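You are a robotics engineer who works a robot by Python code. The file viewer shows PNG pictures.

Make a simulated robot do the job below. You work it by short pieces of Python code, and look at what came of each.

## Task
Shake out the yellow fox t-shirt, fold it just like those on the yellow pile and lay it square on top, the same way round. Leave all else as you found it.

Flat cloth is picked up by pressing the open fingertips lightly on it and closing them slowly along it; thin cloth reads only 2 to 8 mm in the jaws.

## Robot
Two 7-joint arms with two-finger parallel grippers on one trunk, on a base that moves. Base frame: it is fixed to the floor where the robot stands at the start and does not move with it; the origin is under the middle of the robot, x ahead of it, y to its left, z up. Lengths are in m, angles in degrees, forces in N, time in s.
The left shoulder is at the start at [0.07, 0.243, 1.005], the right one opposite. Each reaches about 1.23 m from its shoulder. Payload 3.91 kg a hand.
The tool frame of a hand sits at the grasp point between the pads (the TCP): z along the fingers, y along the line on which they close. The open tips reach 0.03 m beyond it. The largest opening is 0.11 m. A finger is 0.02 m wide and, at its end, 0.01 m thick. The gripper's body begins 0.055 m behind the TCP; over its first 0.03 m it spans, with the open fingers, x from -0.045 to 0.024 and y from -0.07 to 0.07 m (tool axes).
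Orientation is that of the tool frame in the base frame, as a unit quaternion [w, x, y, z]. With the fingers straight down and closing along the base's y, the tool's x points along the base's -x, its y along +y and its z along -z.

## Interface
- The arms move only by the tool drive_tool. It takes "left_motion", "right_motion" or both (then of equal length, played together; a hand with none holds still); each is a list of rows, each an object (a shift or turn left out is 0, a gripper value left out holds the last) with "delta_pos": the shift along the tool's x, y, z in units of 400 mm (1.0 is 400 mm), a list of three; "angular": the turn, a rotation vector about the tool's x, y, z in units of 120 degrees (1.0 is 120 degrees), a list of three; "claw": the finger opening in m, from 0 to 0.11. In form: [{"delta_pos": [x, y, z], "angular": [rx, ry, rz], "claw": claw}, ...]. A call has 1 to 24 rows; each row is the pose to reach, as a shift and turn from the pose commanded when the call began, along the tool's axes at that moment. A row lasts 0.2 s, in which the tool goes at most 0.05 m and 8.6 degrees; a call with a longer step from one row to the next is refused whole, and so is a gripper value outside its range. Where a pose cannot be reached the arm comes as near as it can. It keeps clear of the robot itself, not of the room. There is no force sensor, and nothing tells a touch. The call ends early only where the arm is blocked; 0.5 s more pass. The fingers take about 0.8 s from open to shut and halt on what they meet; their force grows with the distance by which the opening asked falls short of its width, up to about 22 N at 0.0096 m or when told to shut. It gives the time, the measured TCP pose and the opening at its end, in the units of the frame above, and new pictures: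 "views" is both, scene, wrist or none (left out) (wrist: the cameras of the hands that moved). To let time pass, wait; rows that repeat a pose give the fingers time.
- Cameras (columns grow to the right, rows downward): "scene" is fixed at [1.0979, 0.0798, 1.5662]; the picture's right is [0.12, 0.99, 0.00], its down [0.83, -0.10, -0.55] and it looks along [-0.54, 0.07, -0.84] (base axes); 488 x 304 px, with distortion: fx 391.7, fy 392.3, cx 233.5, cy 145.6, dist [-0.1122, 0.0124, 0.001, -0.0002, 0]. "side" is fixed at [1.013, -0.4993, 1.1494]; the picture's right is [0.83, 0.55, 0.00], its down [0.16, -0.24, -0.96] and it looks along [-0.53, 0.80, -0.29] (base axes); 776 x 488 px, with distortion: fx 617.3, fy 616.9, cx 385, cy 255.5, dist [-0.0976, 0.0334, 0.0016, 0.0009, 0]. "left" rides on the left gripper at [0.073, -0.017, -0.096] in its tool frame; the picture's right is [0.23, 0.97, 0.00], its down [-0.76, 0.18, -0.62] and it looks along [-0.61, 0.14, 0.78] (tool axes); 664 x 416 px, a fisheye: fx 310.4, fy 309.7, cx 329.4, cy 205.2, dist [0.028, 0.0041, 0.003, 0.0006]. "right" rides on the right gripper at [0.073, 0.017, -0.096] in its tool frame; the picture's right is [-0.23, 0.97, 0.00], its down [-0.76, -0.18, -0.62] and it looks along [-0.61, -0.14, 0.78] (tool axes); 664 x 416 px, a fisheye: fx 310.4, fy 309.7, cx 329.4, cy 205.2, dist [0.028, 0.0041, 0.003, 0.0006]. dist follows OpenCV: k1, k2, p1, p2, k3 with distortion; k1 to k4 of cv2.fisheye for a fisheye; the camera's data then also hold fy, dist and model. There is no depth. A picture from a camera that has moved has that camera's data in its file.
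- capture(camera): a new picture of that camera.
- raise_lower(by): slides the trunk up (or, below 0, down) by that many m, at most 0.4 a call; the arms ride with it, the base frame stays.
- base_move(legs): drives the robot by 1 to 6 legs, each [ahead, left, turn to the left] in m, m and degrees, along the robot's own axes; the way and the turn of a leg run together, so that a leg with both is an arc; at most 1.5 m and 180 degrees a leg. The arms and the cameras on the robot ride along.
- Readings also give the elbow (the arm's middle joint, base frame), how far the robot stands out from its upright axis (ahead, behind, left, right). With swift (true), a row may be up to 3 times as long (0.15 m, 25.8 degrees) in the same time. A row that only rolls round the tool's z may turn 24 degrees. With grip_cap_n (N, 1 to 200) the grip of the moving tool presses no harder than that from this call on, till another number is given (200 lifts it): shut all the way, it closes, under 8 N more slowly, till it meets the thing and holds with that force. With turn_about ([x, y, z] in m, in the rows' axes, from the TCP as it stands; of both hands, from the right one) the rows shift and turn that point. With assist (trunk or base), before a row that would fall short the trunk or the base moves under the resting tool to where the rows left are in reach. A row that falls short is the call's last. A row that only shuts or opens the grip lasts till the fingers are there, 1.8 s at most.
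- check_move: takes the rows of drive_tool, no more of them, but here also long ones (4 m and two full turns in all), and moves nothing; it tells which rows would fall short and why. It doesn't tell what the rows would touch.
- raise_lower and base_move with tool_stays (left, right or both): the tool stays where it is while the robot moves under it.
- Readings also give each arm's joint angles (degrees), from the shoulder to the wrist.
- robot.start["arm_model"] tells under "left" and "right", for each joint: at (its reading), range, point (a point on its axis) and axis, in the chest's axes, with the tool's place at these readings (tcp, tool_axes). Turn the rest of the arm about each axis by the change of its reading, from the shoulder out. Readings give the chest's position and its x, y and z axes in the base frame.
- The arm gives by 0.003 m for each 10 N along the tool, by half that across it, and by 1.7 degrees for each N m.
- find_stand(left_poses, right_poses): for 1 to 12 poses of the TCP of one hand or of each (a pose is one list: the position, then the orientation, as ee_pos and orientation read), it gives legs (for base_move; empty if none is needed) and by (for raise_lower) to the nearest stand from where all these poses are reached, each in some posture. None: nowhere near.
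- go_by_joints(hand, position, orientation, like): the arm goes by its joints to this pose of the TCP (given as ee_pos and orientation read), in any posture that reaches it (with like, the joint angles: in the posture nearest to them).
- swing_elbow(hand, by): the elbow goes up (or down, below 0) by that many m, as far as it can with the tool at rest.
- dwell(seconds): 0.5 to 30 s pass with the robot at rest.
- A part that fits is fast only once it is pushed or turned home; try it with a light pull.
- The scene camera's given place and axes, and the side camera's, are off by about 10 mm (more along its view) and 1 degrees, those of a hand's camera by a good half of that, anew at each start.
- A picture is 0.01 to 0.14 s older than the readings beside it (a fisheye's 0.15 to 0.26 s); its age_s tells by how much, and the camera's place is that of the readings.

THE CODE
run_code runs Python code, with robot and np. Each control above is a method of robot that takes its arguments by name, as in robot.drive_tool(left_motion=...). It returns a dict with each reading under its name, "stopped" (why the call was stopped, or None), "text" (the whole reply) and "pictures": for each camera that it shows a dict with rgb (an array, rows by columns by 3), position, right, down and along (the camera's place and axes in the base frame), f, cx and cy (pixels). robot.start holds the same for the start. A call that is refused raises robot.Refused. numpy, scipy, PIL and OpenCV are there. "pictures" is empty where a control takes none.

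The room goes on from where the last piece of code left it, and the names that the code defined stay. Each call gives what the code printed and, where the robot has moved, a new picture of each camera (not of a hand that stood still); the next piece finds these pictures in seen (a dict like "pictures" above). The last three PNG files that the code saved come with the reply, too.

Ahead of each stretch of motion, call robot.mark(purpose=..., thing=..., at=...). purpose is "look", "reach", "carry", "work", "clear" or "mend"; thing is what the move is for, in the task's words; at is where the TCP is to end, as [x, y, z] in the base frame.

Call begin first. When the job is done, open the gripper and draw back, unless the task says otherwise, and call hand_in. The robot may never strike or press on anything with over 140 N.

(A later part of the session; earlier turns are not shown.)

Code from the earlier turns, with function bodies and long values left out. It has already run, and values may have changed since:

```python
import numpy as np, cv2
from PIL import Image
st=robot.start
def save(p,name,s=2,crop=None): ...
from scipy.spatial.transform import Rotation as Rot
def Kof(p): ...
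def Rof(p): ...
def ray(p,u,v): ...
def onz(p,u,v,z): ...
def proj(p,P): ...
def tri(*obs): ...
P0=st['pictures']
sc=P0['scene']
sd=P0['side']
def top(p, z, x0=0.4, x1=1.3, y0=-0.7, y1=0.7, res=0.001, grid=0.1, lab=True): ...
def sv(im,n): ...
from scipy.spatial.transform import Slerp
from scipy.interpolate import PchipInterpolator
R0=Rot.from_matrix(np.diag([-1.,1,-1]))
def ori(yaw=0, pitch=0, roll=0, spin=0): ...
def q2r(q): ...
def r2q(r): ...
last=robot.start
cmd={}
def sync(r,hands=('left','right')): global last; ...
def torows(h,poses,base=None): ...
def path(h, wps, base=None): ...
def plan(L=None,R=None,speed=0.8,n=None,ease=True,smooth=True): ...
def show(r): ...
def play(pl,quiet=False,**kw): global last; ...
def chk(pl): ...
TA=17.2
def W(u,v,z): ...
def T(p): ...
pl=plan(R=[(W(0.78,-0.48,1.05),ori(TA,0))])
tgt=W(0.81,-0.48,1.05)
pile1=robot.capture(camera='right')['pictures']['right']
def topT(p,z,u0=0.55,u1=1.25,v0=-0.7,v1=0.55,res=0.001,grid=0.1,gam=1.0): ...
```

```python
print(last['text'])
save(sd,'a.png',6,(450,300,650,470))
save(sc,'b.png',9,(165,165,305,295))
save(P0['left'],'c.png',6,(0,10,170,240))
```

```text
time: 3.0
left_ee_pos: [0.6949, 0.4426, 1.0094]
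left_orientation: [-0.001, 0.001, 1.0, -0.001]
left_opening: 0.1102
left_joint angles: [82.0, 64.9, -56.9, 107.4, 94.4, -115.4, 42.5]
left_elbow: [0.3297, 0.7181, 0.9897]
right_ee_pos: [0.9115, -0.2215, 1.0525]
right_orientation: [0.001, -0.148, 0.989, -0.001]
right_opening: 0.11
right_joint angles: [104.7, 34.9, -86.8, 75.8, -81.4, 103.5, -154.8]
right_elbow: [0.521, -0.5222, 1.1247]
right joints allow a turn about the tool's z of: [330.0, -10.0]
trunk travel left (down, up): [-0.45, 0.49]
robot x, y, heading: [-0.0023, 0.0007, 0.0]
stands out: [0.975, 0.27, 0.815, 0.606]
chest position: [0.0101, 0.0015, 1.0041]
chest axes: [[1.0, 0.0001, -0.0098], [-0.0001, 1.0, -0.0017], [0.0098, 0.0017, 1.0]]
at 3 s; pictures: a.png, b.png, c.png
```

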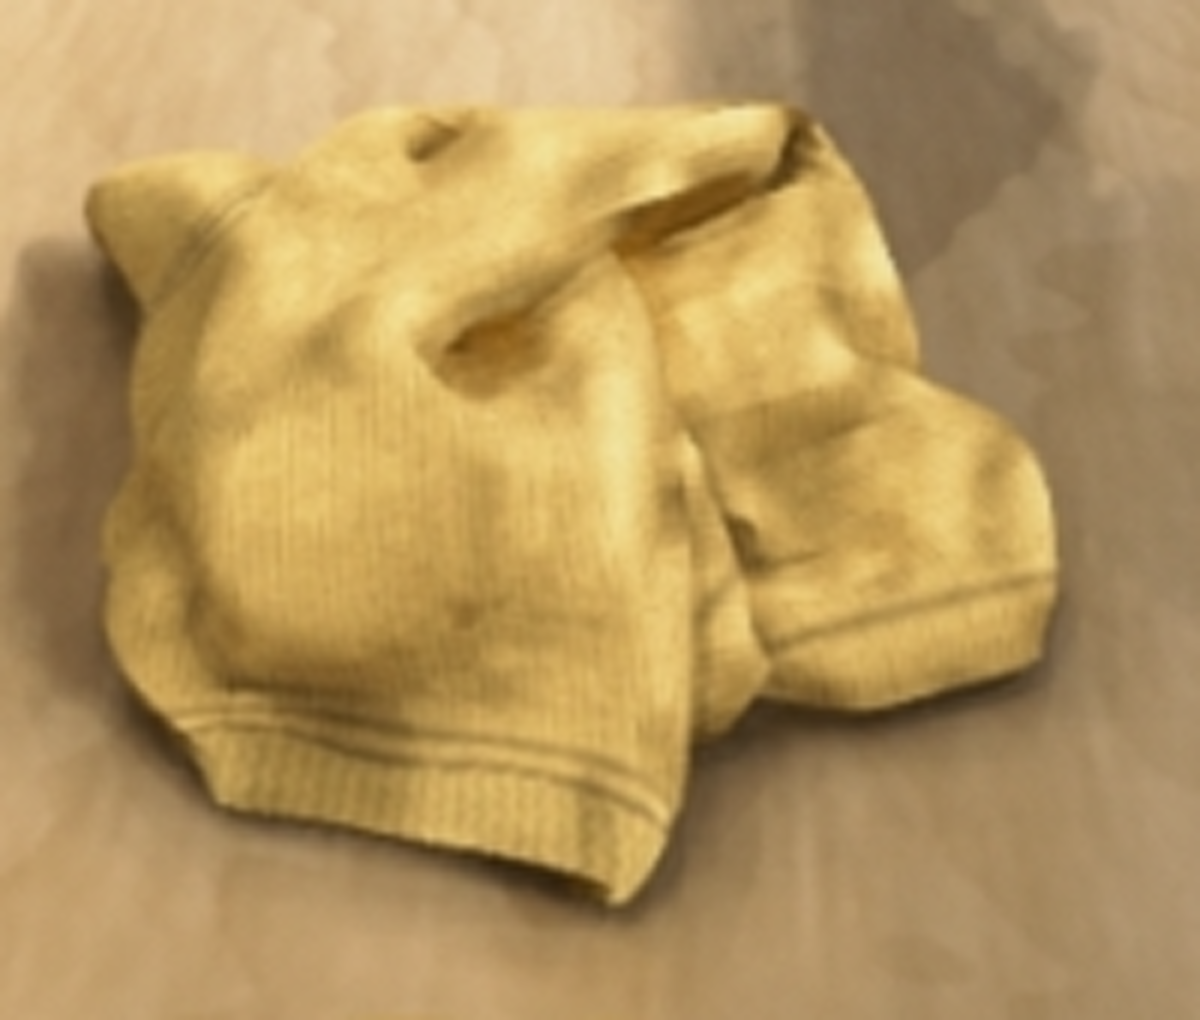

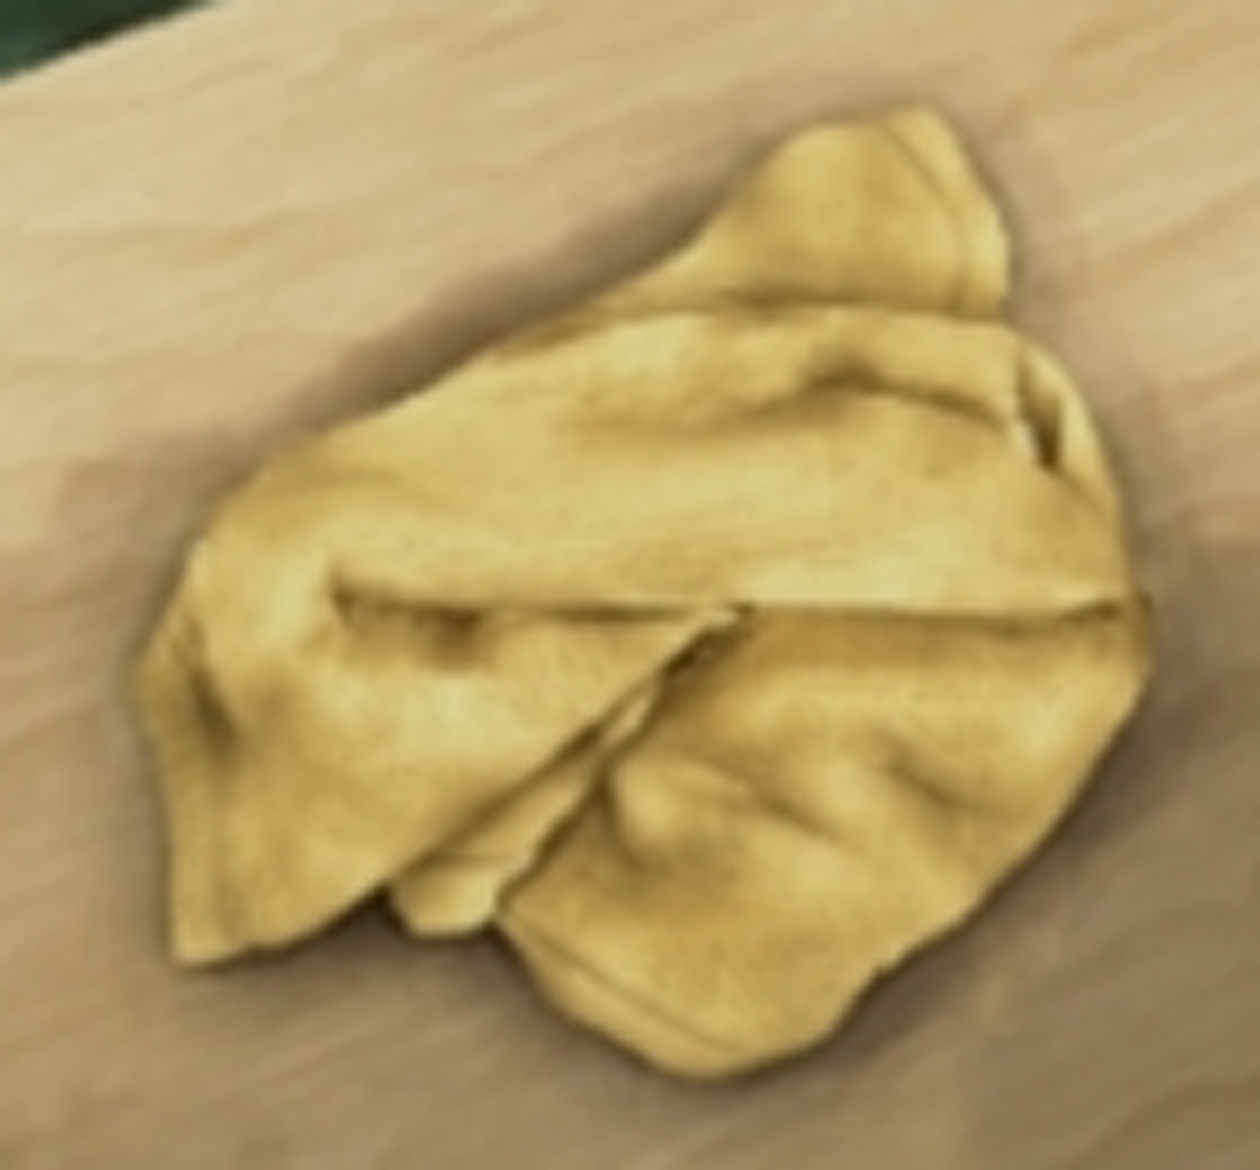

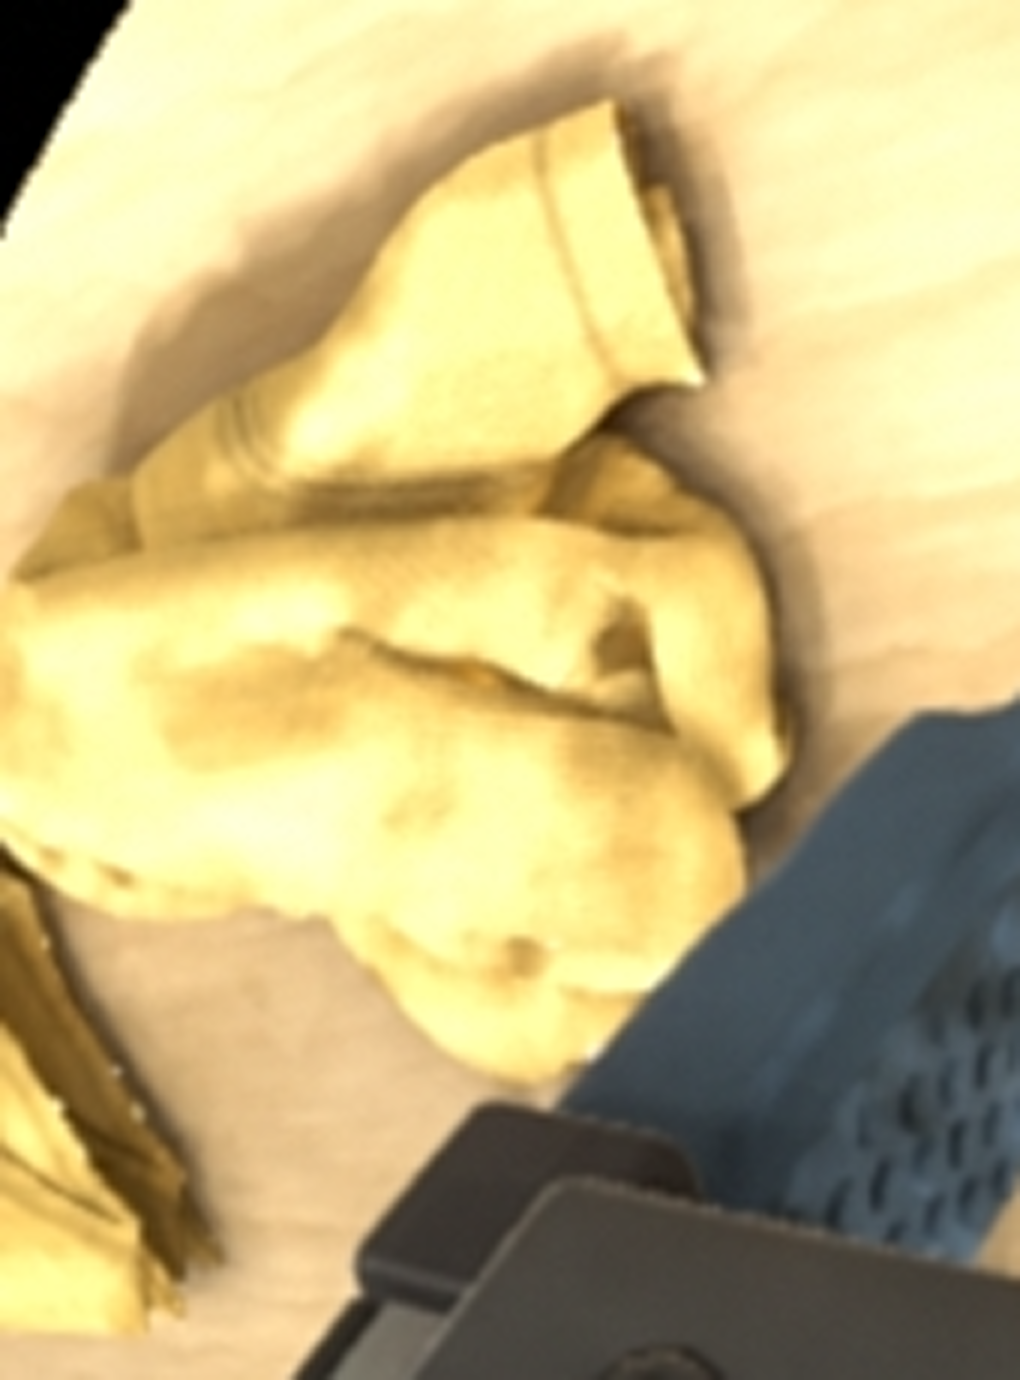

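```python
save(pile1,'a.png',7,(510,0,664,130))
save(P0['right'],'b.png',7,(500,60,650,220))
save(pile1,'c.png',6,(270,10,500,210))
```

```text
at 3 s; pictures: a.png, b.png, c.png
```

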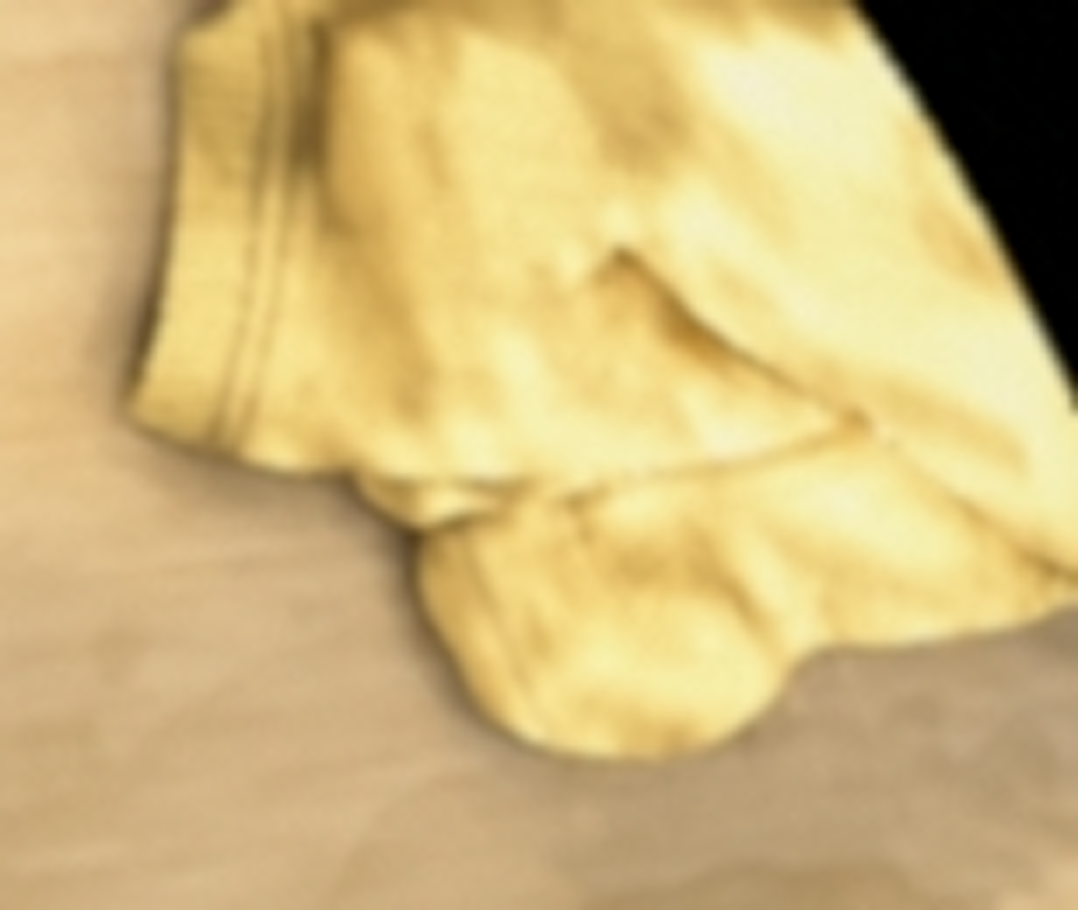

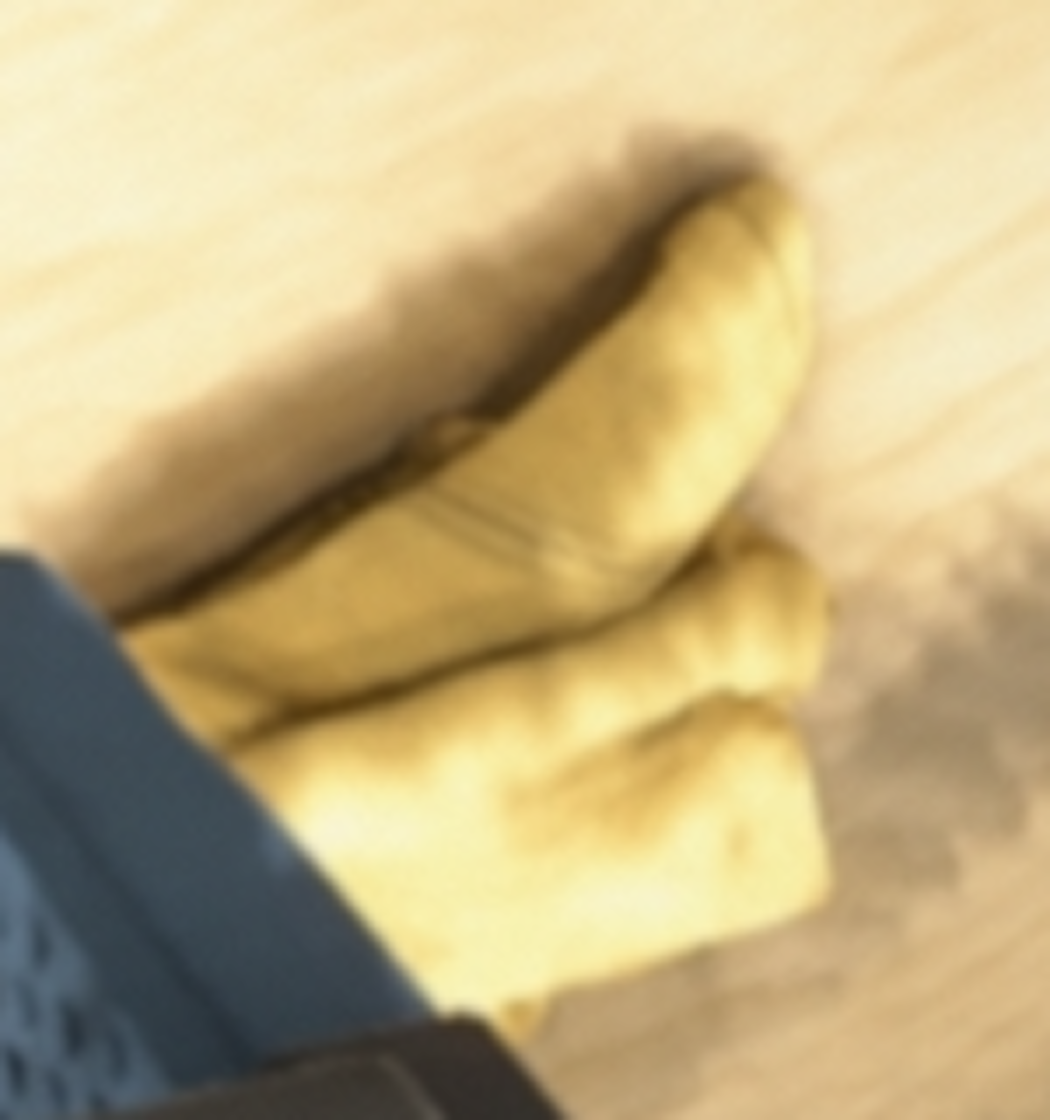

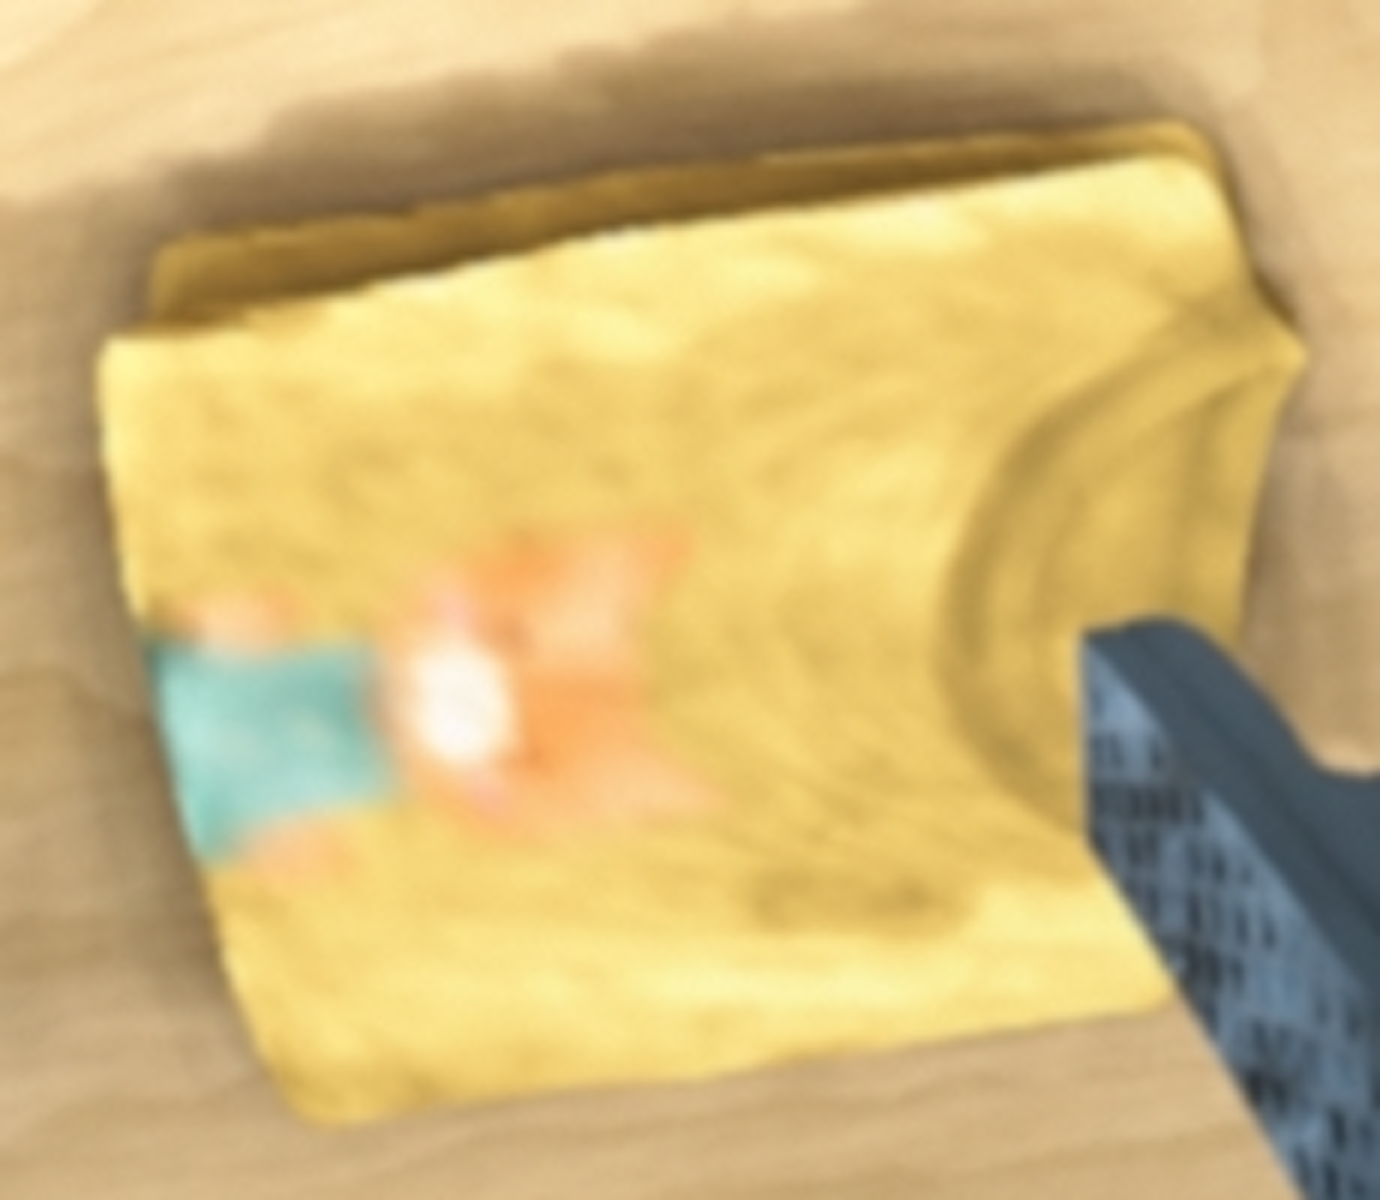

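```python
def tips(r,h):
    p=np.array(r[h+'_ee_pos']);R_=q2r(r[h+'_orientation']);o=r[h+'_opening']/2
    pts=[[sx*0.01,sy*(o+t),0.03] for sy in (-1,1) for sx,t in ((-1,0),(1,0),(1,0.01),(-1,0.01))]
    return p+R_.apply(pts)
def crop_mark(p,pts,half=22,s=10):
    uv=proj(p,pts); c=uv.mean(0).round().astype(int)
    im=cv2.copyMakeBorder(np.ascontiguousarray(p['rgb']),100,100,100,100,cv2.BORDER_CONSTANT)
    x0,y0=c[0]-half,c[1]-half
    im=cv2.resize(im[y0+100:y0+100+2*half,x0+100:x0+100+2*half],None,fx=s,fy=s,interpolation=cv2.INTER_CUBIC)
    q=((uv-[x0,y0]+0.5)*s).astype(np.int32); cv2.polylines(im,[q],True,(255,0,0),1)
    cv2.putText(im,'%d,%d'%(x0,y0),(2,14),0,0.5,(255,255,0),1)
    return im
S1={k:robot.capture(camera=k)['pictures'][k] for k in ('scene','side')}; r1=last
ims=[crop_mark(sc,tips(st,h)[i:i+4],16,10) for h in ('left','right') for i in (0,4)]
ims2=[crop_mark(sd,tips(st,h)[i:i+4],32,5) for h in ('left','right') for i in (0,4)]
ims3=[crop_mark(S1['scene'],tips(r1,'right')[4:8],16,10),crop_mark(S1['side'],tips(r1,'right')[0:4],40,4),crop_mark(S1['side'],tips(r1,'right')[4:8],40,4),np.zeros((320,320,3),np.uint8)]
ims4=[crop_mark(P0[h],tips(st,h)[i:i+4],32,5) for h in ('left','right') for i in (0,4)]
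sv(np.vstack([np.hstack(ims),np.hstack(ims2),np.hstack(ims3),np.hstack(ims4)]),'a.png')
```

```text
at 3 s; pictures: a.png
```

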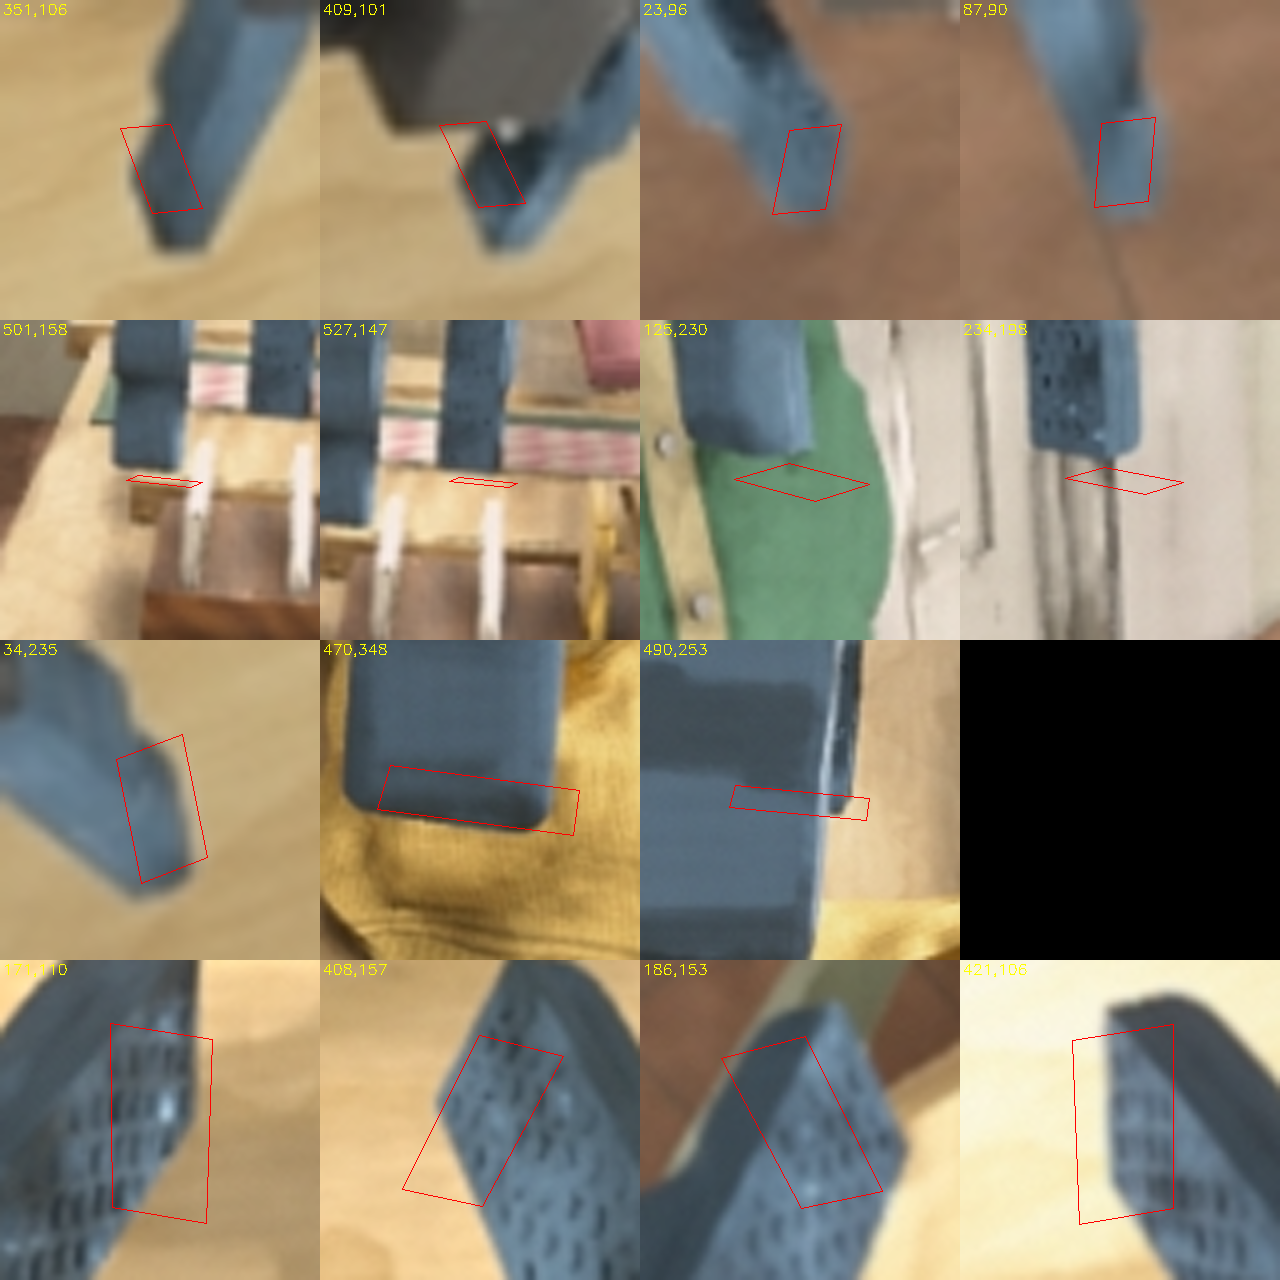

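```python
from scipy.optimize import least_squares
CAL={k:np.zeros(6) for k in ('scene','side','left','right')}
def fix(p,name,c=None):
    c=CAL[name] if c is None else c
    q=dict(p); R_=Rof(p); U_,_,Vt=np.linalg.svd(R_); R_=U_@Vt
    q['position']=np.array(p['position'])+R_.T@c[:3]
    R2=Rot.from_rotvec(c[3:]).as_matrix()@R_
    q['right'],q['down'],q['along']=R2; return q
known=[] # (name,pic,X,uv,sigma)
def addtip(name,p,r,h,i,d,s=1.0):
    X=tips(r,h)[i:i+4].mean(0); known.append((name,p,X,proj(p,X)+d,s))
addtip('scene',sc,st,'left',0,(0.6,4.1));addtip('scene',sc,st,'left',4,(1.1,4.7));addtip('scene',sc,st,'right',0,(0.8,1.5));addtip('scene',sc,st,'right',4,(1.2,1.7));addtip('scene',S1['scene'],r1,'right',4,(-1.2,1.8))
addtip('side',sd,st,'left',0,(-2.8,-3));addtip('side',sd,st,'left',4,(-2.4,-3));addtip('side',sd,st,'right',0,(-10.2,-7.5),1.5);addtip('side',sd,st,'right',4,(-8,-6.5),1.5);addtip('side',S1['side'],r1,'right',0,(-7.7,0),2.5);addtip('side',S1['side'],r1,'right',4,(-5.2,-1.5),2)
for h,i,d in (('left',0,(-2.6,-18)),('left',4,(6.6,-17)),('right',0,(5.2,-8.6)),('right',1,(6.2,-7.4)),('right',4,(6.6,-8)),('right',5,(7,-6.4))):
    X=tips(st,h)[i]; known.append((h,P0[h],X,proj(P0[h],X)+d,2.0))
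free=[[('scene',sc,184.3,271.7),('side',sd,552.8,450.0),('right',pile1,527.6,58.1)],
      [('scene',sc,201.7,230.1),('side',sd,523.7,357.8),('right',pile1,598.4,35.2)],
      [('scene',sc,247.3,231.9),('side',sd,551.2,340.3),('right',pile1,633.5,59.8)],
      [('side',sd,485.8,433.3),('right',pile1,535.2,5.2)],
      [('scene',sc,267.3,176.4),('left',P0['left'],101.5,26.2)]]
plane=[(('right',pile1,63.3,16.3),('right',P0['right'],142.8,246.8))]
ZT=0.79
def solve(verbose=True):
    global ZT
    names=list(CAL)
    def res(x):
        c={n:x[6*i:6*i+6] for i,n in enumerate(names)}; z=x[24]; o=[]; cache={}
        def F(n,p):
            if id(p) not in cache: cache[id(p)]=fix(p,n,c[n])
            return cache[id(p)]
        for n in names:
            k=1 if n in('scene','side') else 0.6
            o+=list(c[n][:3]/(0.008*k))+list(c[n][3:]/np.radians(0.8*k))
        for n,p,X,uv,s in known: o+=list((proj(F(n,p),X)-uv)/s)
        for f in free:
            X,_=tri(*[(F(n,p),u,v) for n,p,u,v in f])
            for n,p,u,v in f: o+=list((proj(F(n,p),X)-[u,v])/1.5)
        for a,b in plane:
            o+=list((onz(F(a[0],a[1]),a[2],a[3],z)-onz(F(b[0],b[1]),b[2],b[3],z))[:2]/0.003)
        return np.array(o)
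    x0=np.r_[np.concatenate([CAL[n] for n in names]),ZT]
    s=least_squares(res,x0,loss='soft_l1',x_scale=0.01)
    for i,n in enumerate(names): CAL[n]=s.x[6*i:6*i+6]
    ZT=s.x[24]
    if verbose:
        for n in names: print(n,(CAL[n][:3]*1000).round(1),np.degrees(CAL[n][3:]).round(2))
        cov=np.linalg.inv(s.jac.T@s.jac); print('ZT',ZT,'+-',np.sqrt(cov[24,24]),'rms',np.sqrt(np.mean(s.fun**2)),len(s.fun))
    return s
s=solve()
for f in free: 
    X,e=tri(*[(fix(p,n),u,v) for n,p,u,v in f]); print(T(X).round(3),e)
a=topT(fix(sc,'scene'),ZT,grid=0); b=topT(fix(sd,'side'),ZT,grid=0); c=topT(fix(P0['left'],'left'),ZT,grid=0,gam=2);d=topT(fix(P0['right'],'right'),ZT,grid=0,gam=2)
sv(np.vstack([a,b]),'a.png');sv(np.vstack([c,d]),'b.png')
```

```text
scene [-0.1  1.7  1.4] [-0.61  0.09  0.48]
side [2.6 0.1 7. ] [ 0.42 -0.29  0.7 ]
left [-1.5  7.2  7. ] [ 0.32 -0.11 -0.12]
right [-3.9  3.9  0.3] [-0.04 -0.2   0.02]
ZT 0.7931068307667389 +- 0.004605319296485103 rms 0.48157828293912647 86
[ 0.838 -0.247  0.804] [0.001, 0.0003, 0.0011]
[ 0.799 -0.191  0.868] [0.001, 0.0023, 0.0017]
[ 0.829 -0.111  0.855] [0.0016, 0.0025, 0.001]
[ 0.773 -0.233  0.801] [0.0005, 0.0005]
[ 0.715 -0.008  0.81 ] [0.0009, 0.0009]
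at 3 s; pictures: a.png, b.png
```

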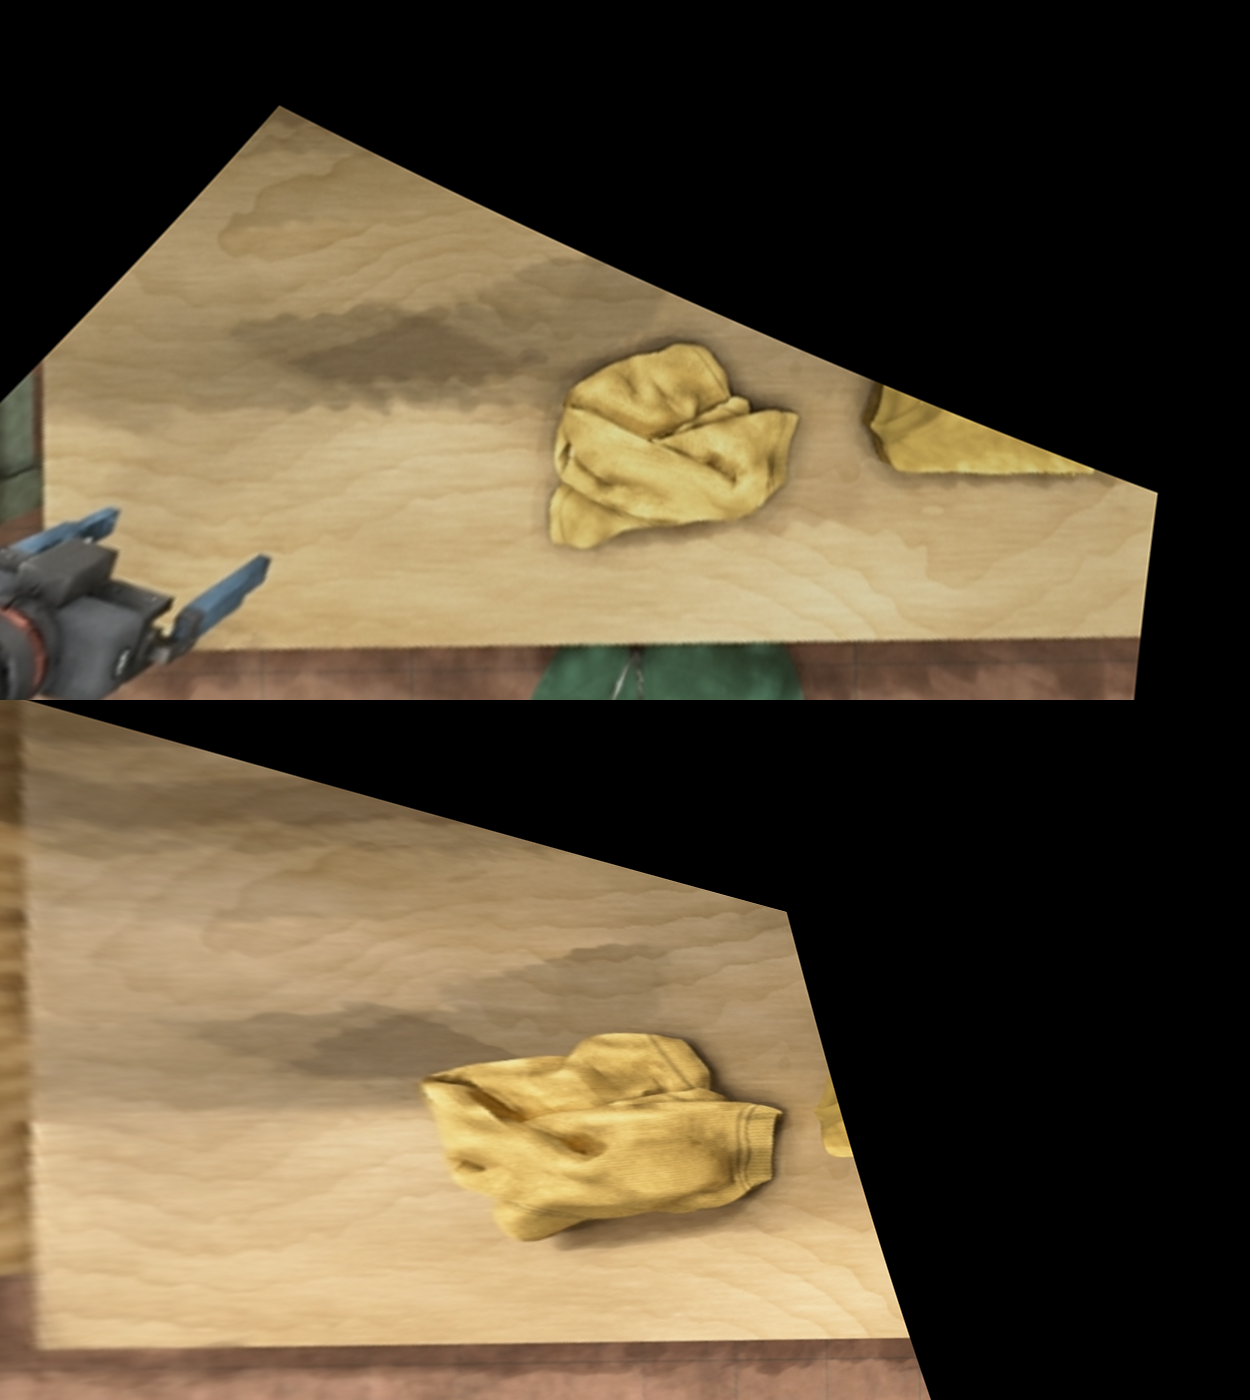

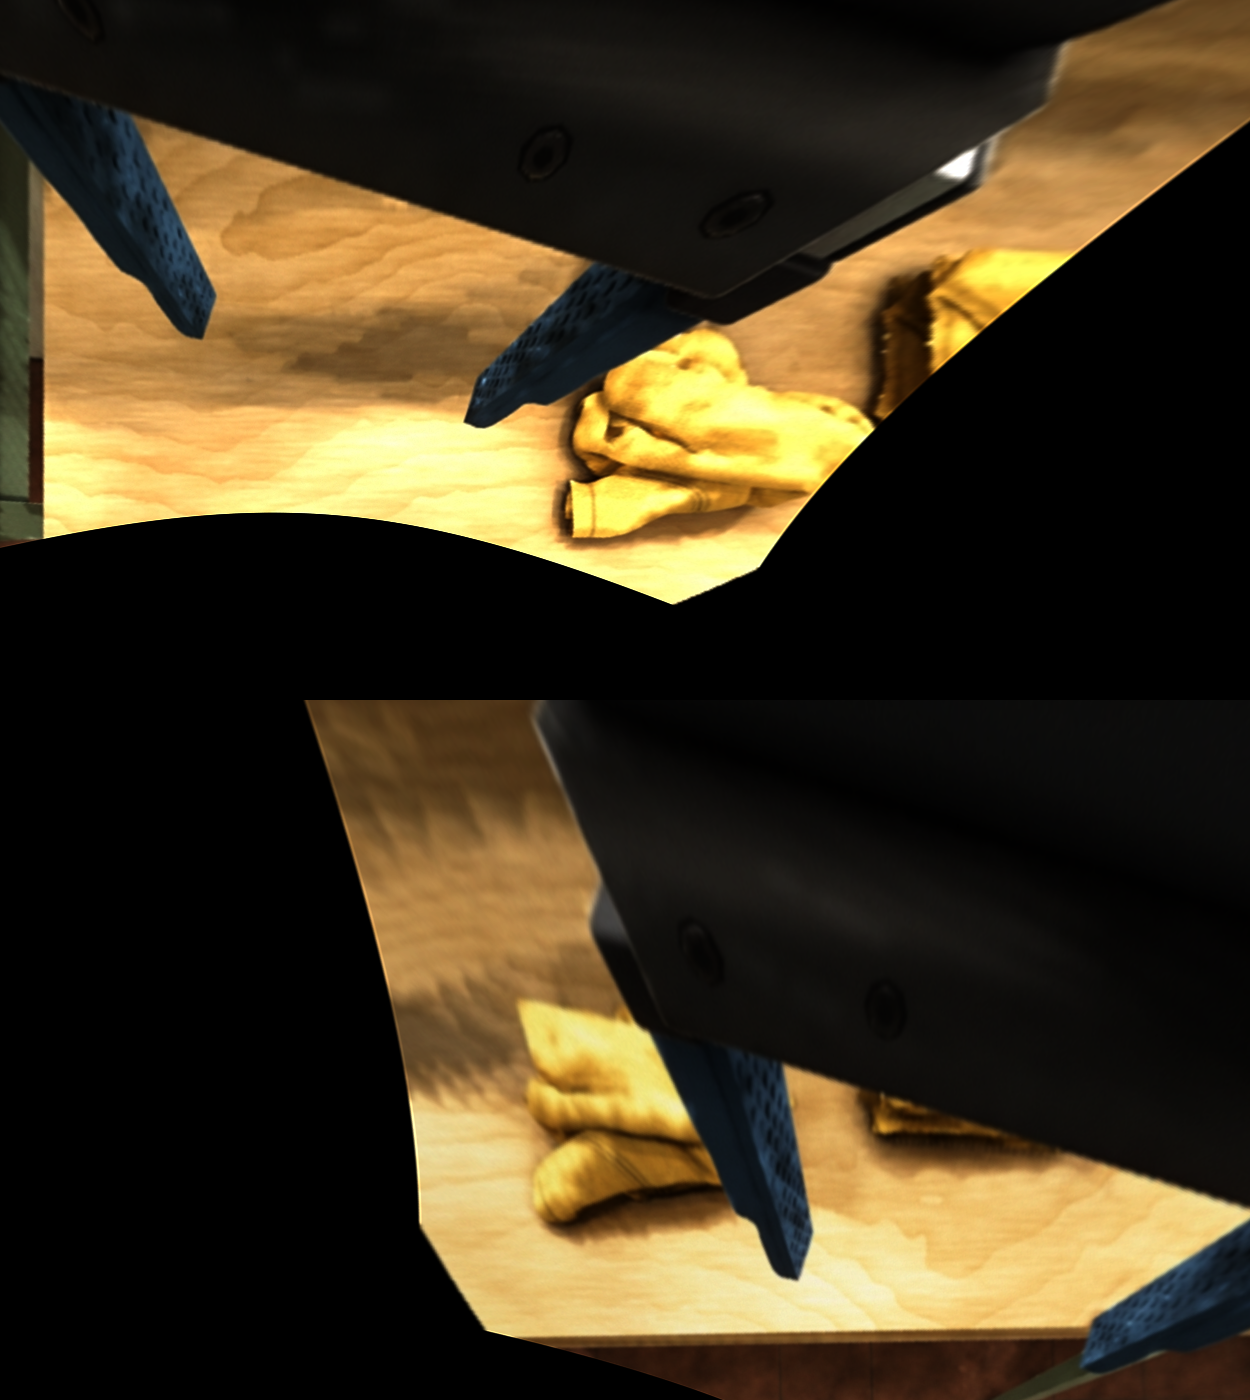

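```python
def matchplane(na,pa,nb,pb,boxes,half=35,srch=22,thr=0.55,step=0.04):
    A=fix(pa,na);B=fix(pb,nb); u0,u1,v0,v1=0.55,1.3,-0.9,0.6
    def hp(p):
        g=np.log(topT(p,ZT,u0,u1,v0,v1,grid=0)[...,2].astype(np.float32)+20)
        return cv2.GaussianBlur(g,(0,0),1.8)-cv2.GaussianBlur(g,(0,0),7)
    a=hp(A);b=hp(B);out=[]
    for (ua,ub,va,vb) in boxes:
        for u in np.arange(ua,ub+1e-6,step):
            for v in np.arange(va,vb+1e-6,step):
                r_=int(round((u1-u)*1000));c=int(round((v1-v)*1000))
                t=a[r_-half:r_+half+1,c-half:c+half+1]; S=b[r_-half-srch:r_+half+srch+1,c-half-srch:c+half+srch+1]
                m=cv2.matchTemplate(S,t,cv2.TM_CCOEFF_NORMED); _,mx,_,loc=cv2.minMaxLoc(m)
                if mx<thr or min(loc)==0 or max(loc)==2*srch: continue
                du=-(loc[1]-srch)/1000;dv=-(loc[0]-srch)/1000
                pa_=proj(A,W(u,v,ZT));pb_=proj(B,W(u+du,v+dv,ZT))
                out.append((((na,pa,*pa_),(nb,pb,*pb_)),(round(u,2),round(v,2),du,dv,round(mx,2))))
    print(na,nb,len(out),[o[1] for o in out][::max(1,len(out)//8)])
    return [o[0] for o in out]
base_plane=list(plane)
for it in range(2):
    plane=list(base_plane)
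    plane+=matchplane('scene',sc,'left',P0['left'],[(0.78,0.82,0.15,0.45),(0.98,1.02,0.12,0.28)])
    plane+=matchplane('scene',sc,'right',P0['right'],[(0.655,0.66,-0.5,-0.3),(0.69,0.70,-0.5,-0.3),(0.655,0.66,-0.12,-0.04)])
    plane+=matchplane('scene',sc,'side',sd,[(0.66,0.66,-0.26,0.2),(0.74,0.78,0.15,0.25),(1.0,1.04,0.15,0.3)],thr=0.5)
    plane+=matchplane('right',pile1,'left',P0['left'],[(1.04,1.1,-0.45,-0.42)],half=25,thr=0.5)
    s=solve()
a=topT(fix(sc,'scene'),ZT,grid=0.1); b=topT(fix(pile1,'right'),ZT,grid=0.1,v0=-0.9,v1=0.35)
sv(np.vstack([a,b]),'a.png')
```

```text
scene left 22 [(np.float64(0.78), np.float64(0.15), 0.002, -0.003, 0.97), (np.float64(0.78), np.float64(0.23), 0.004, -0.005, 0.61), (np.float64(0.78), np.float64(0.35), 0.003, -0.002, 0.78), (np.float64(0.78), np.float64(0.43), 0.002, -0.001, 0.93), (np.float64(0.82), np.float64(0.23), 0.002, -0.001, 0.62), (np.float64(0.82), np.float64(0.31), 0.003, -0.003, 0.92), (np.float64(0.82), np.float64(0.39), 0.002, -0.001, 0.9), (np.float64(0.98), np.float64(0.12), 0.0, -0.002, 0.83), (np.float64(0.98), np.float64(0.2), 0.001, -0.003, 0.92), (np.float64(0.98), np.float64(0.28), 0.002, -0.003, 0.93), (np.float64(1.02), np.float64(0.24), 0.001, -0.002, 0.77)]
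scene right 15 [(np.float64(0.66), np.float64(-0.5), 0.01, 0.001, 0.96), (np.float64(0.66), np.float64(-0.46), 0.01, 0.0, 0.98), (np.float64(0.66), np.float64(-0.42), 0.01, 0.0, 0.97), (np.float64(0.66), np.float64(-0.38), 0.01, 0.001, 0.98), (np.float64(0.66), np.float64(-0.34), 0.01, 0.001, 0.98), (np.float64(0.66), np.float64(-0.3), 0.009, 0.0, 0.97), (np.float64(0.69), np.float64(-0.5), 0.011, 0.0, 0.94), (np.float64(0.69), np.float64(-0.46), 0.01, 0.001, 0.94), (np.float64(0.69), np.float64(-0.42), 0.01, 0.001, 0.95), (np.float64(0.69), np.float64(-0.38), 0.01, 0.001, 0.98), (np.float64(0.69), np.float64(-0.34), 0.01, 0.001, 0.98), (np.float64(0.69), np.float64(-0.3), 0.009, -0.001, 0.83), (np.float64(0.66), np.float64(-0.12), 0.009, 0.003, 0.93), (np.float64(0.66), np.float64(-0.08), 0.009, 0.003, 0.94), (np.float64(0.66), np.float64(-0.04), 0.009, 0.003, 0.89)]
scene side 25 [(np.float64(0.66), np.float64(-0.26), 0.002, 0.009, 0.97), (np.float64(0.66), np.float64(-0.14), 0.002, 0.011, 0.94), (np.float64(0.66), np.float64(-0.02), 0.002, 0.011, 0.81), (np.float64(0.66), np.float64(0.1), 0.002, 0.011, 0.93), (np.float64(0.74), np.float64(0.15), 0.002, 0.012, 0.94), (np.float64(0.78), np.float64(0.15), 0.002, 0.013, 0.95), (np.float64(1.0), np.float64(0.15), 0.005, 0.014, 0.85), (np.float64(1.0), np.float64(0.27), 0.004, 0.015, 0.87), (np.float64(1.04), np.float64(0.27), 0.005, 0.016, 0.86)]
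right left 1 [(np.float64(1.04), np.float64(-0.45), -0.013, -0.003, 0.73)]
scene [ 0.6 -3.4  1.5] [-0.19  0.1   0.61]
side [2.6 0.4 6.5] [ 0.4  -0.3   0.67]
left [-1.7  5.3  6. ] [ 1.15 -0.16  0.13]
right [-3.1  4.3 -0.7] [-0.15  0.12  0.01]
ZT 0.7989791137006438 +- 0.0009457731075895611 rms 0.42053165229863965 212
scene left 18 [(np.float64(0.78), np.float64(0.15), 0.001, -0.001, 0.88), (np.float64(0.78), np.float64(0.43), 0.0, 0.001, 0.92), (np.float64(0.82), np.float64(0.23), 0.0, 0.002, 0.65), (np.float64(0.82), np.float64(0.31), 0.0, 0.0, 0.92), (np.float64(0.82), np.float64(0.39), 0.0, 0.001, 0.9), (np.float64(0.98), np.float64(0.12), -0.001, 0.001, 0.8), (np.float64(0.98), np.float64(0.2), 0.0, -0.001, 0.9), (np.float64(0.98), np.float64(0.28), 0.0, 0.0, 0.94), (np.float64(1.02), np.float64(0.24), 0.0, 0.0, 0.77)]
scene right 15 [(np.float64(0.66), np.float64(-0.5), 0.001, 0.002, 0.98), (np.float64(0.66), np.float64(-0.46), 0.001, 0.0, 0.99), (np.float64(0.66), np.float64(-0.42), 0.001, 0.0, 0.98), (np.float64(0.66), np.float64(-0.38), 0.001, 0.0, 0.99), (np.float64(0.66), np.float64(-0.34), 0.0, 0.0, 0.99), (np.float64(0.66), np.float64(-0.3), 0.0, 0.0, 0.99), (np.float64(0.69), np.float64(-0.5), 0.0, 0.001, 0.94), (np.float64(0.69), np.float64(-0.46), 0.0, 0.001, 0.95), (np.float64(0.69), np.float64(-0.42), 0.001, 0.0, 0.95), (np.float64(0.69), np.float64(-0.38), 0.0, 0.0, 0.98), (np.float64(0.69), np.float64(-0.34), 0.0, 0.0, 0.98), (np.float64(0.69), np.float64(-0.3), 0.0, -0.002, 0.84), (np.float64(0.66), np.float64(-0.12), 0.0, 0.0, 0.97), (np.float64(0.66), np.float64(-0.08), 0.0, 0.0, 0.96), (np.float64(0.66), np.float64(-0.04), 0.0, 0.0, 0.95)]
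scene side 25 [(np.float64(0.66), np.float64(-0.26), 0.0, 0.001, 0.98), (np.float64(0.66), np.float64(-0.14), 0.0, 0.001, 0.95), (np.float64(0.66), np.float64(-0.02), 0.0, 0.0, 0.87), (np.float64(0.66), np.float64(0.1), 0.0, 0.0, 0.92), (np.float64(0.74), np.float64(0.15), 0.0, -0.001, 0.94), (np.float64(0.78), np.float64(0.15), 0.0, 0.0, 0.96), (np.float64(1.0), np.float64(0.15), 0.0, 0.001, 0.85), (np.float64(1.0), np.float64(0.27), 0.0, 0.0, 0.88), (np.float64(1.04), np.float64(0.27), 0.0, 0.0, 0.87)]
right left 1 [(np.float64(1.04), np.float64(-0.45), -0.002, -0.007, 0.56)]
scene [-0.1 -3.2  1.3] [-0.21  0.04  0.65]
side [2.6 0.5 6.4] [ 0.39 -0.29  0.67]
left [-2.5  5.2  6.4] [ 1.16 -0.37  0.13]
right [-3.1  4.4 -0.7] [-0.19  0.12 -0.01]
ZT 0.7987914438876189 +- 0.0009684639279071858 rms 0.4338176189030312 204
at 3 s; pictures: a.png
```

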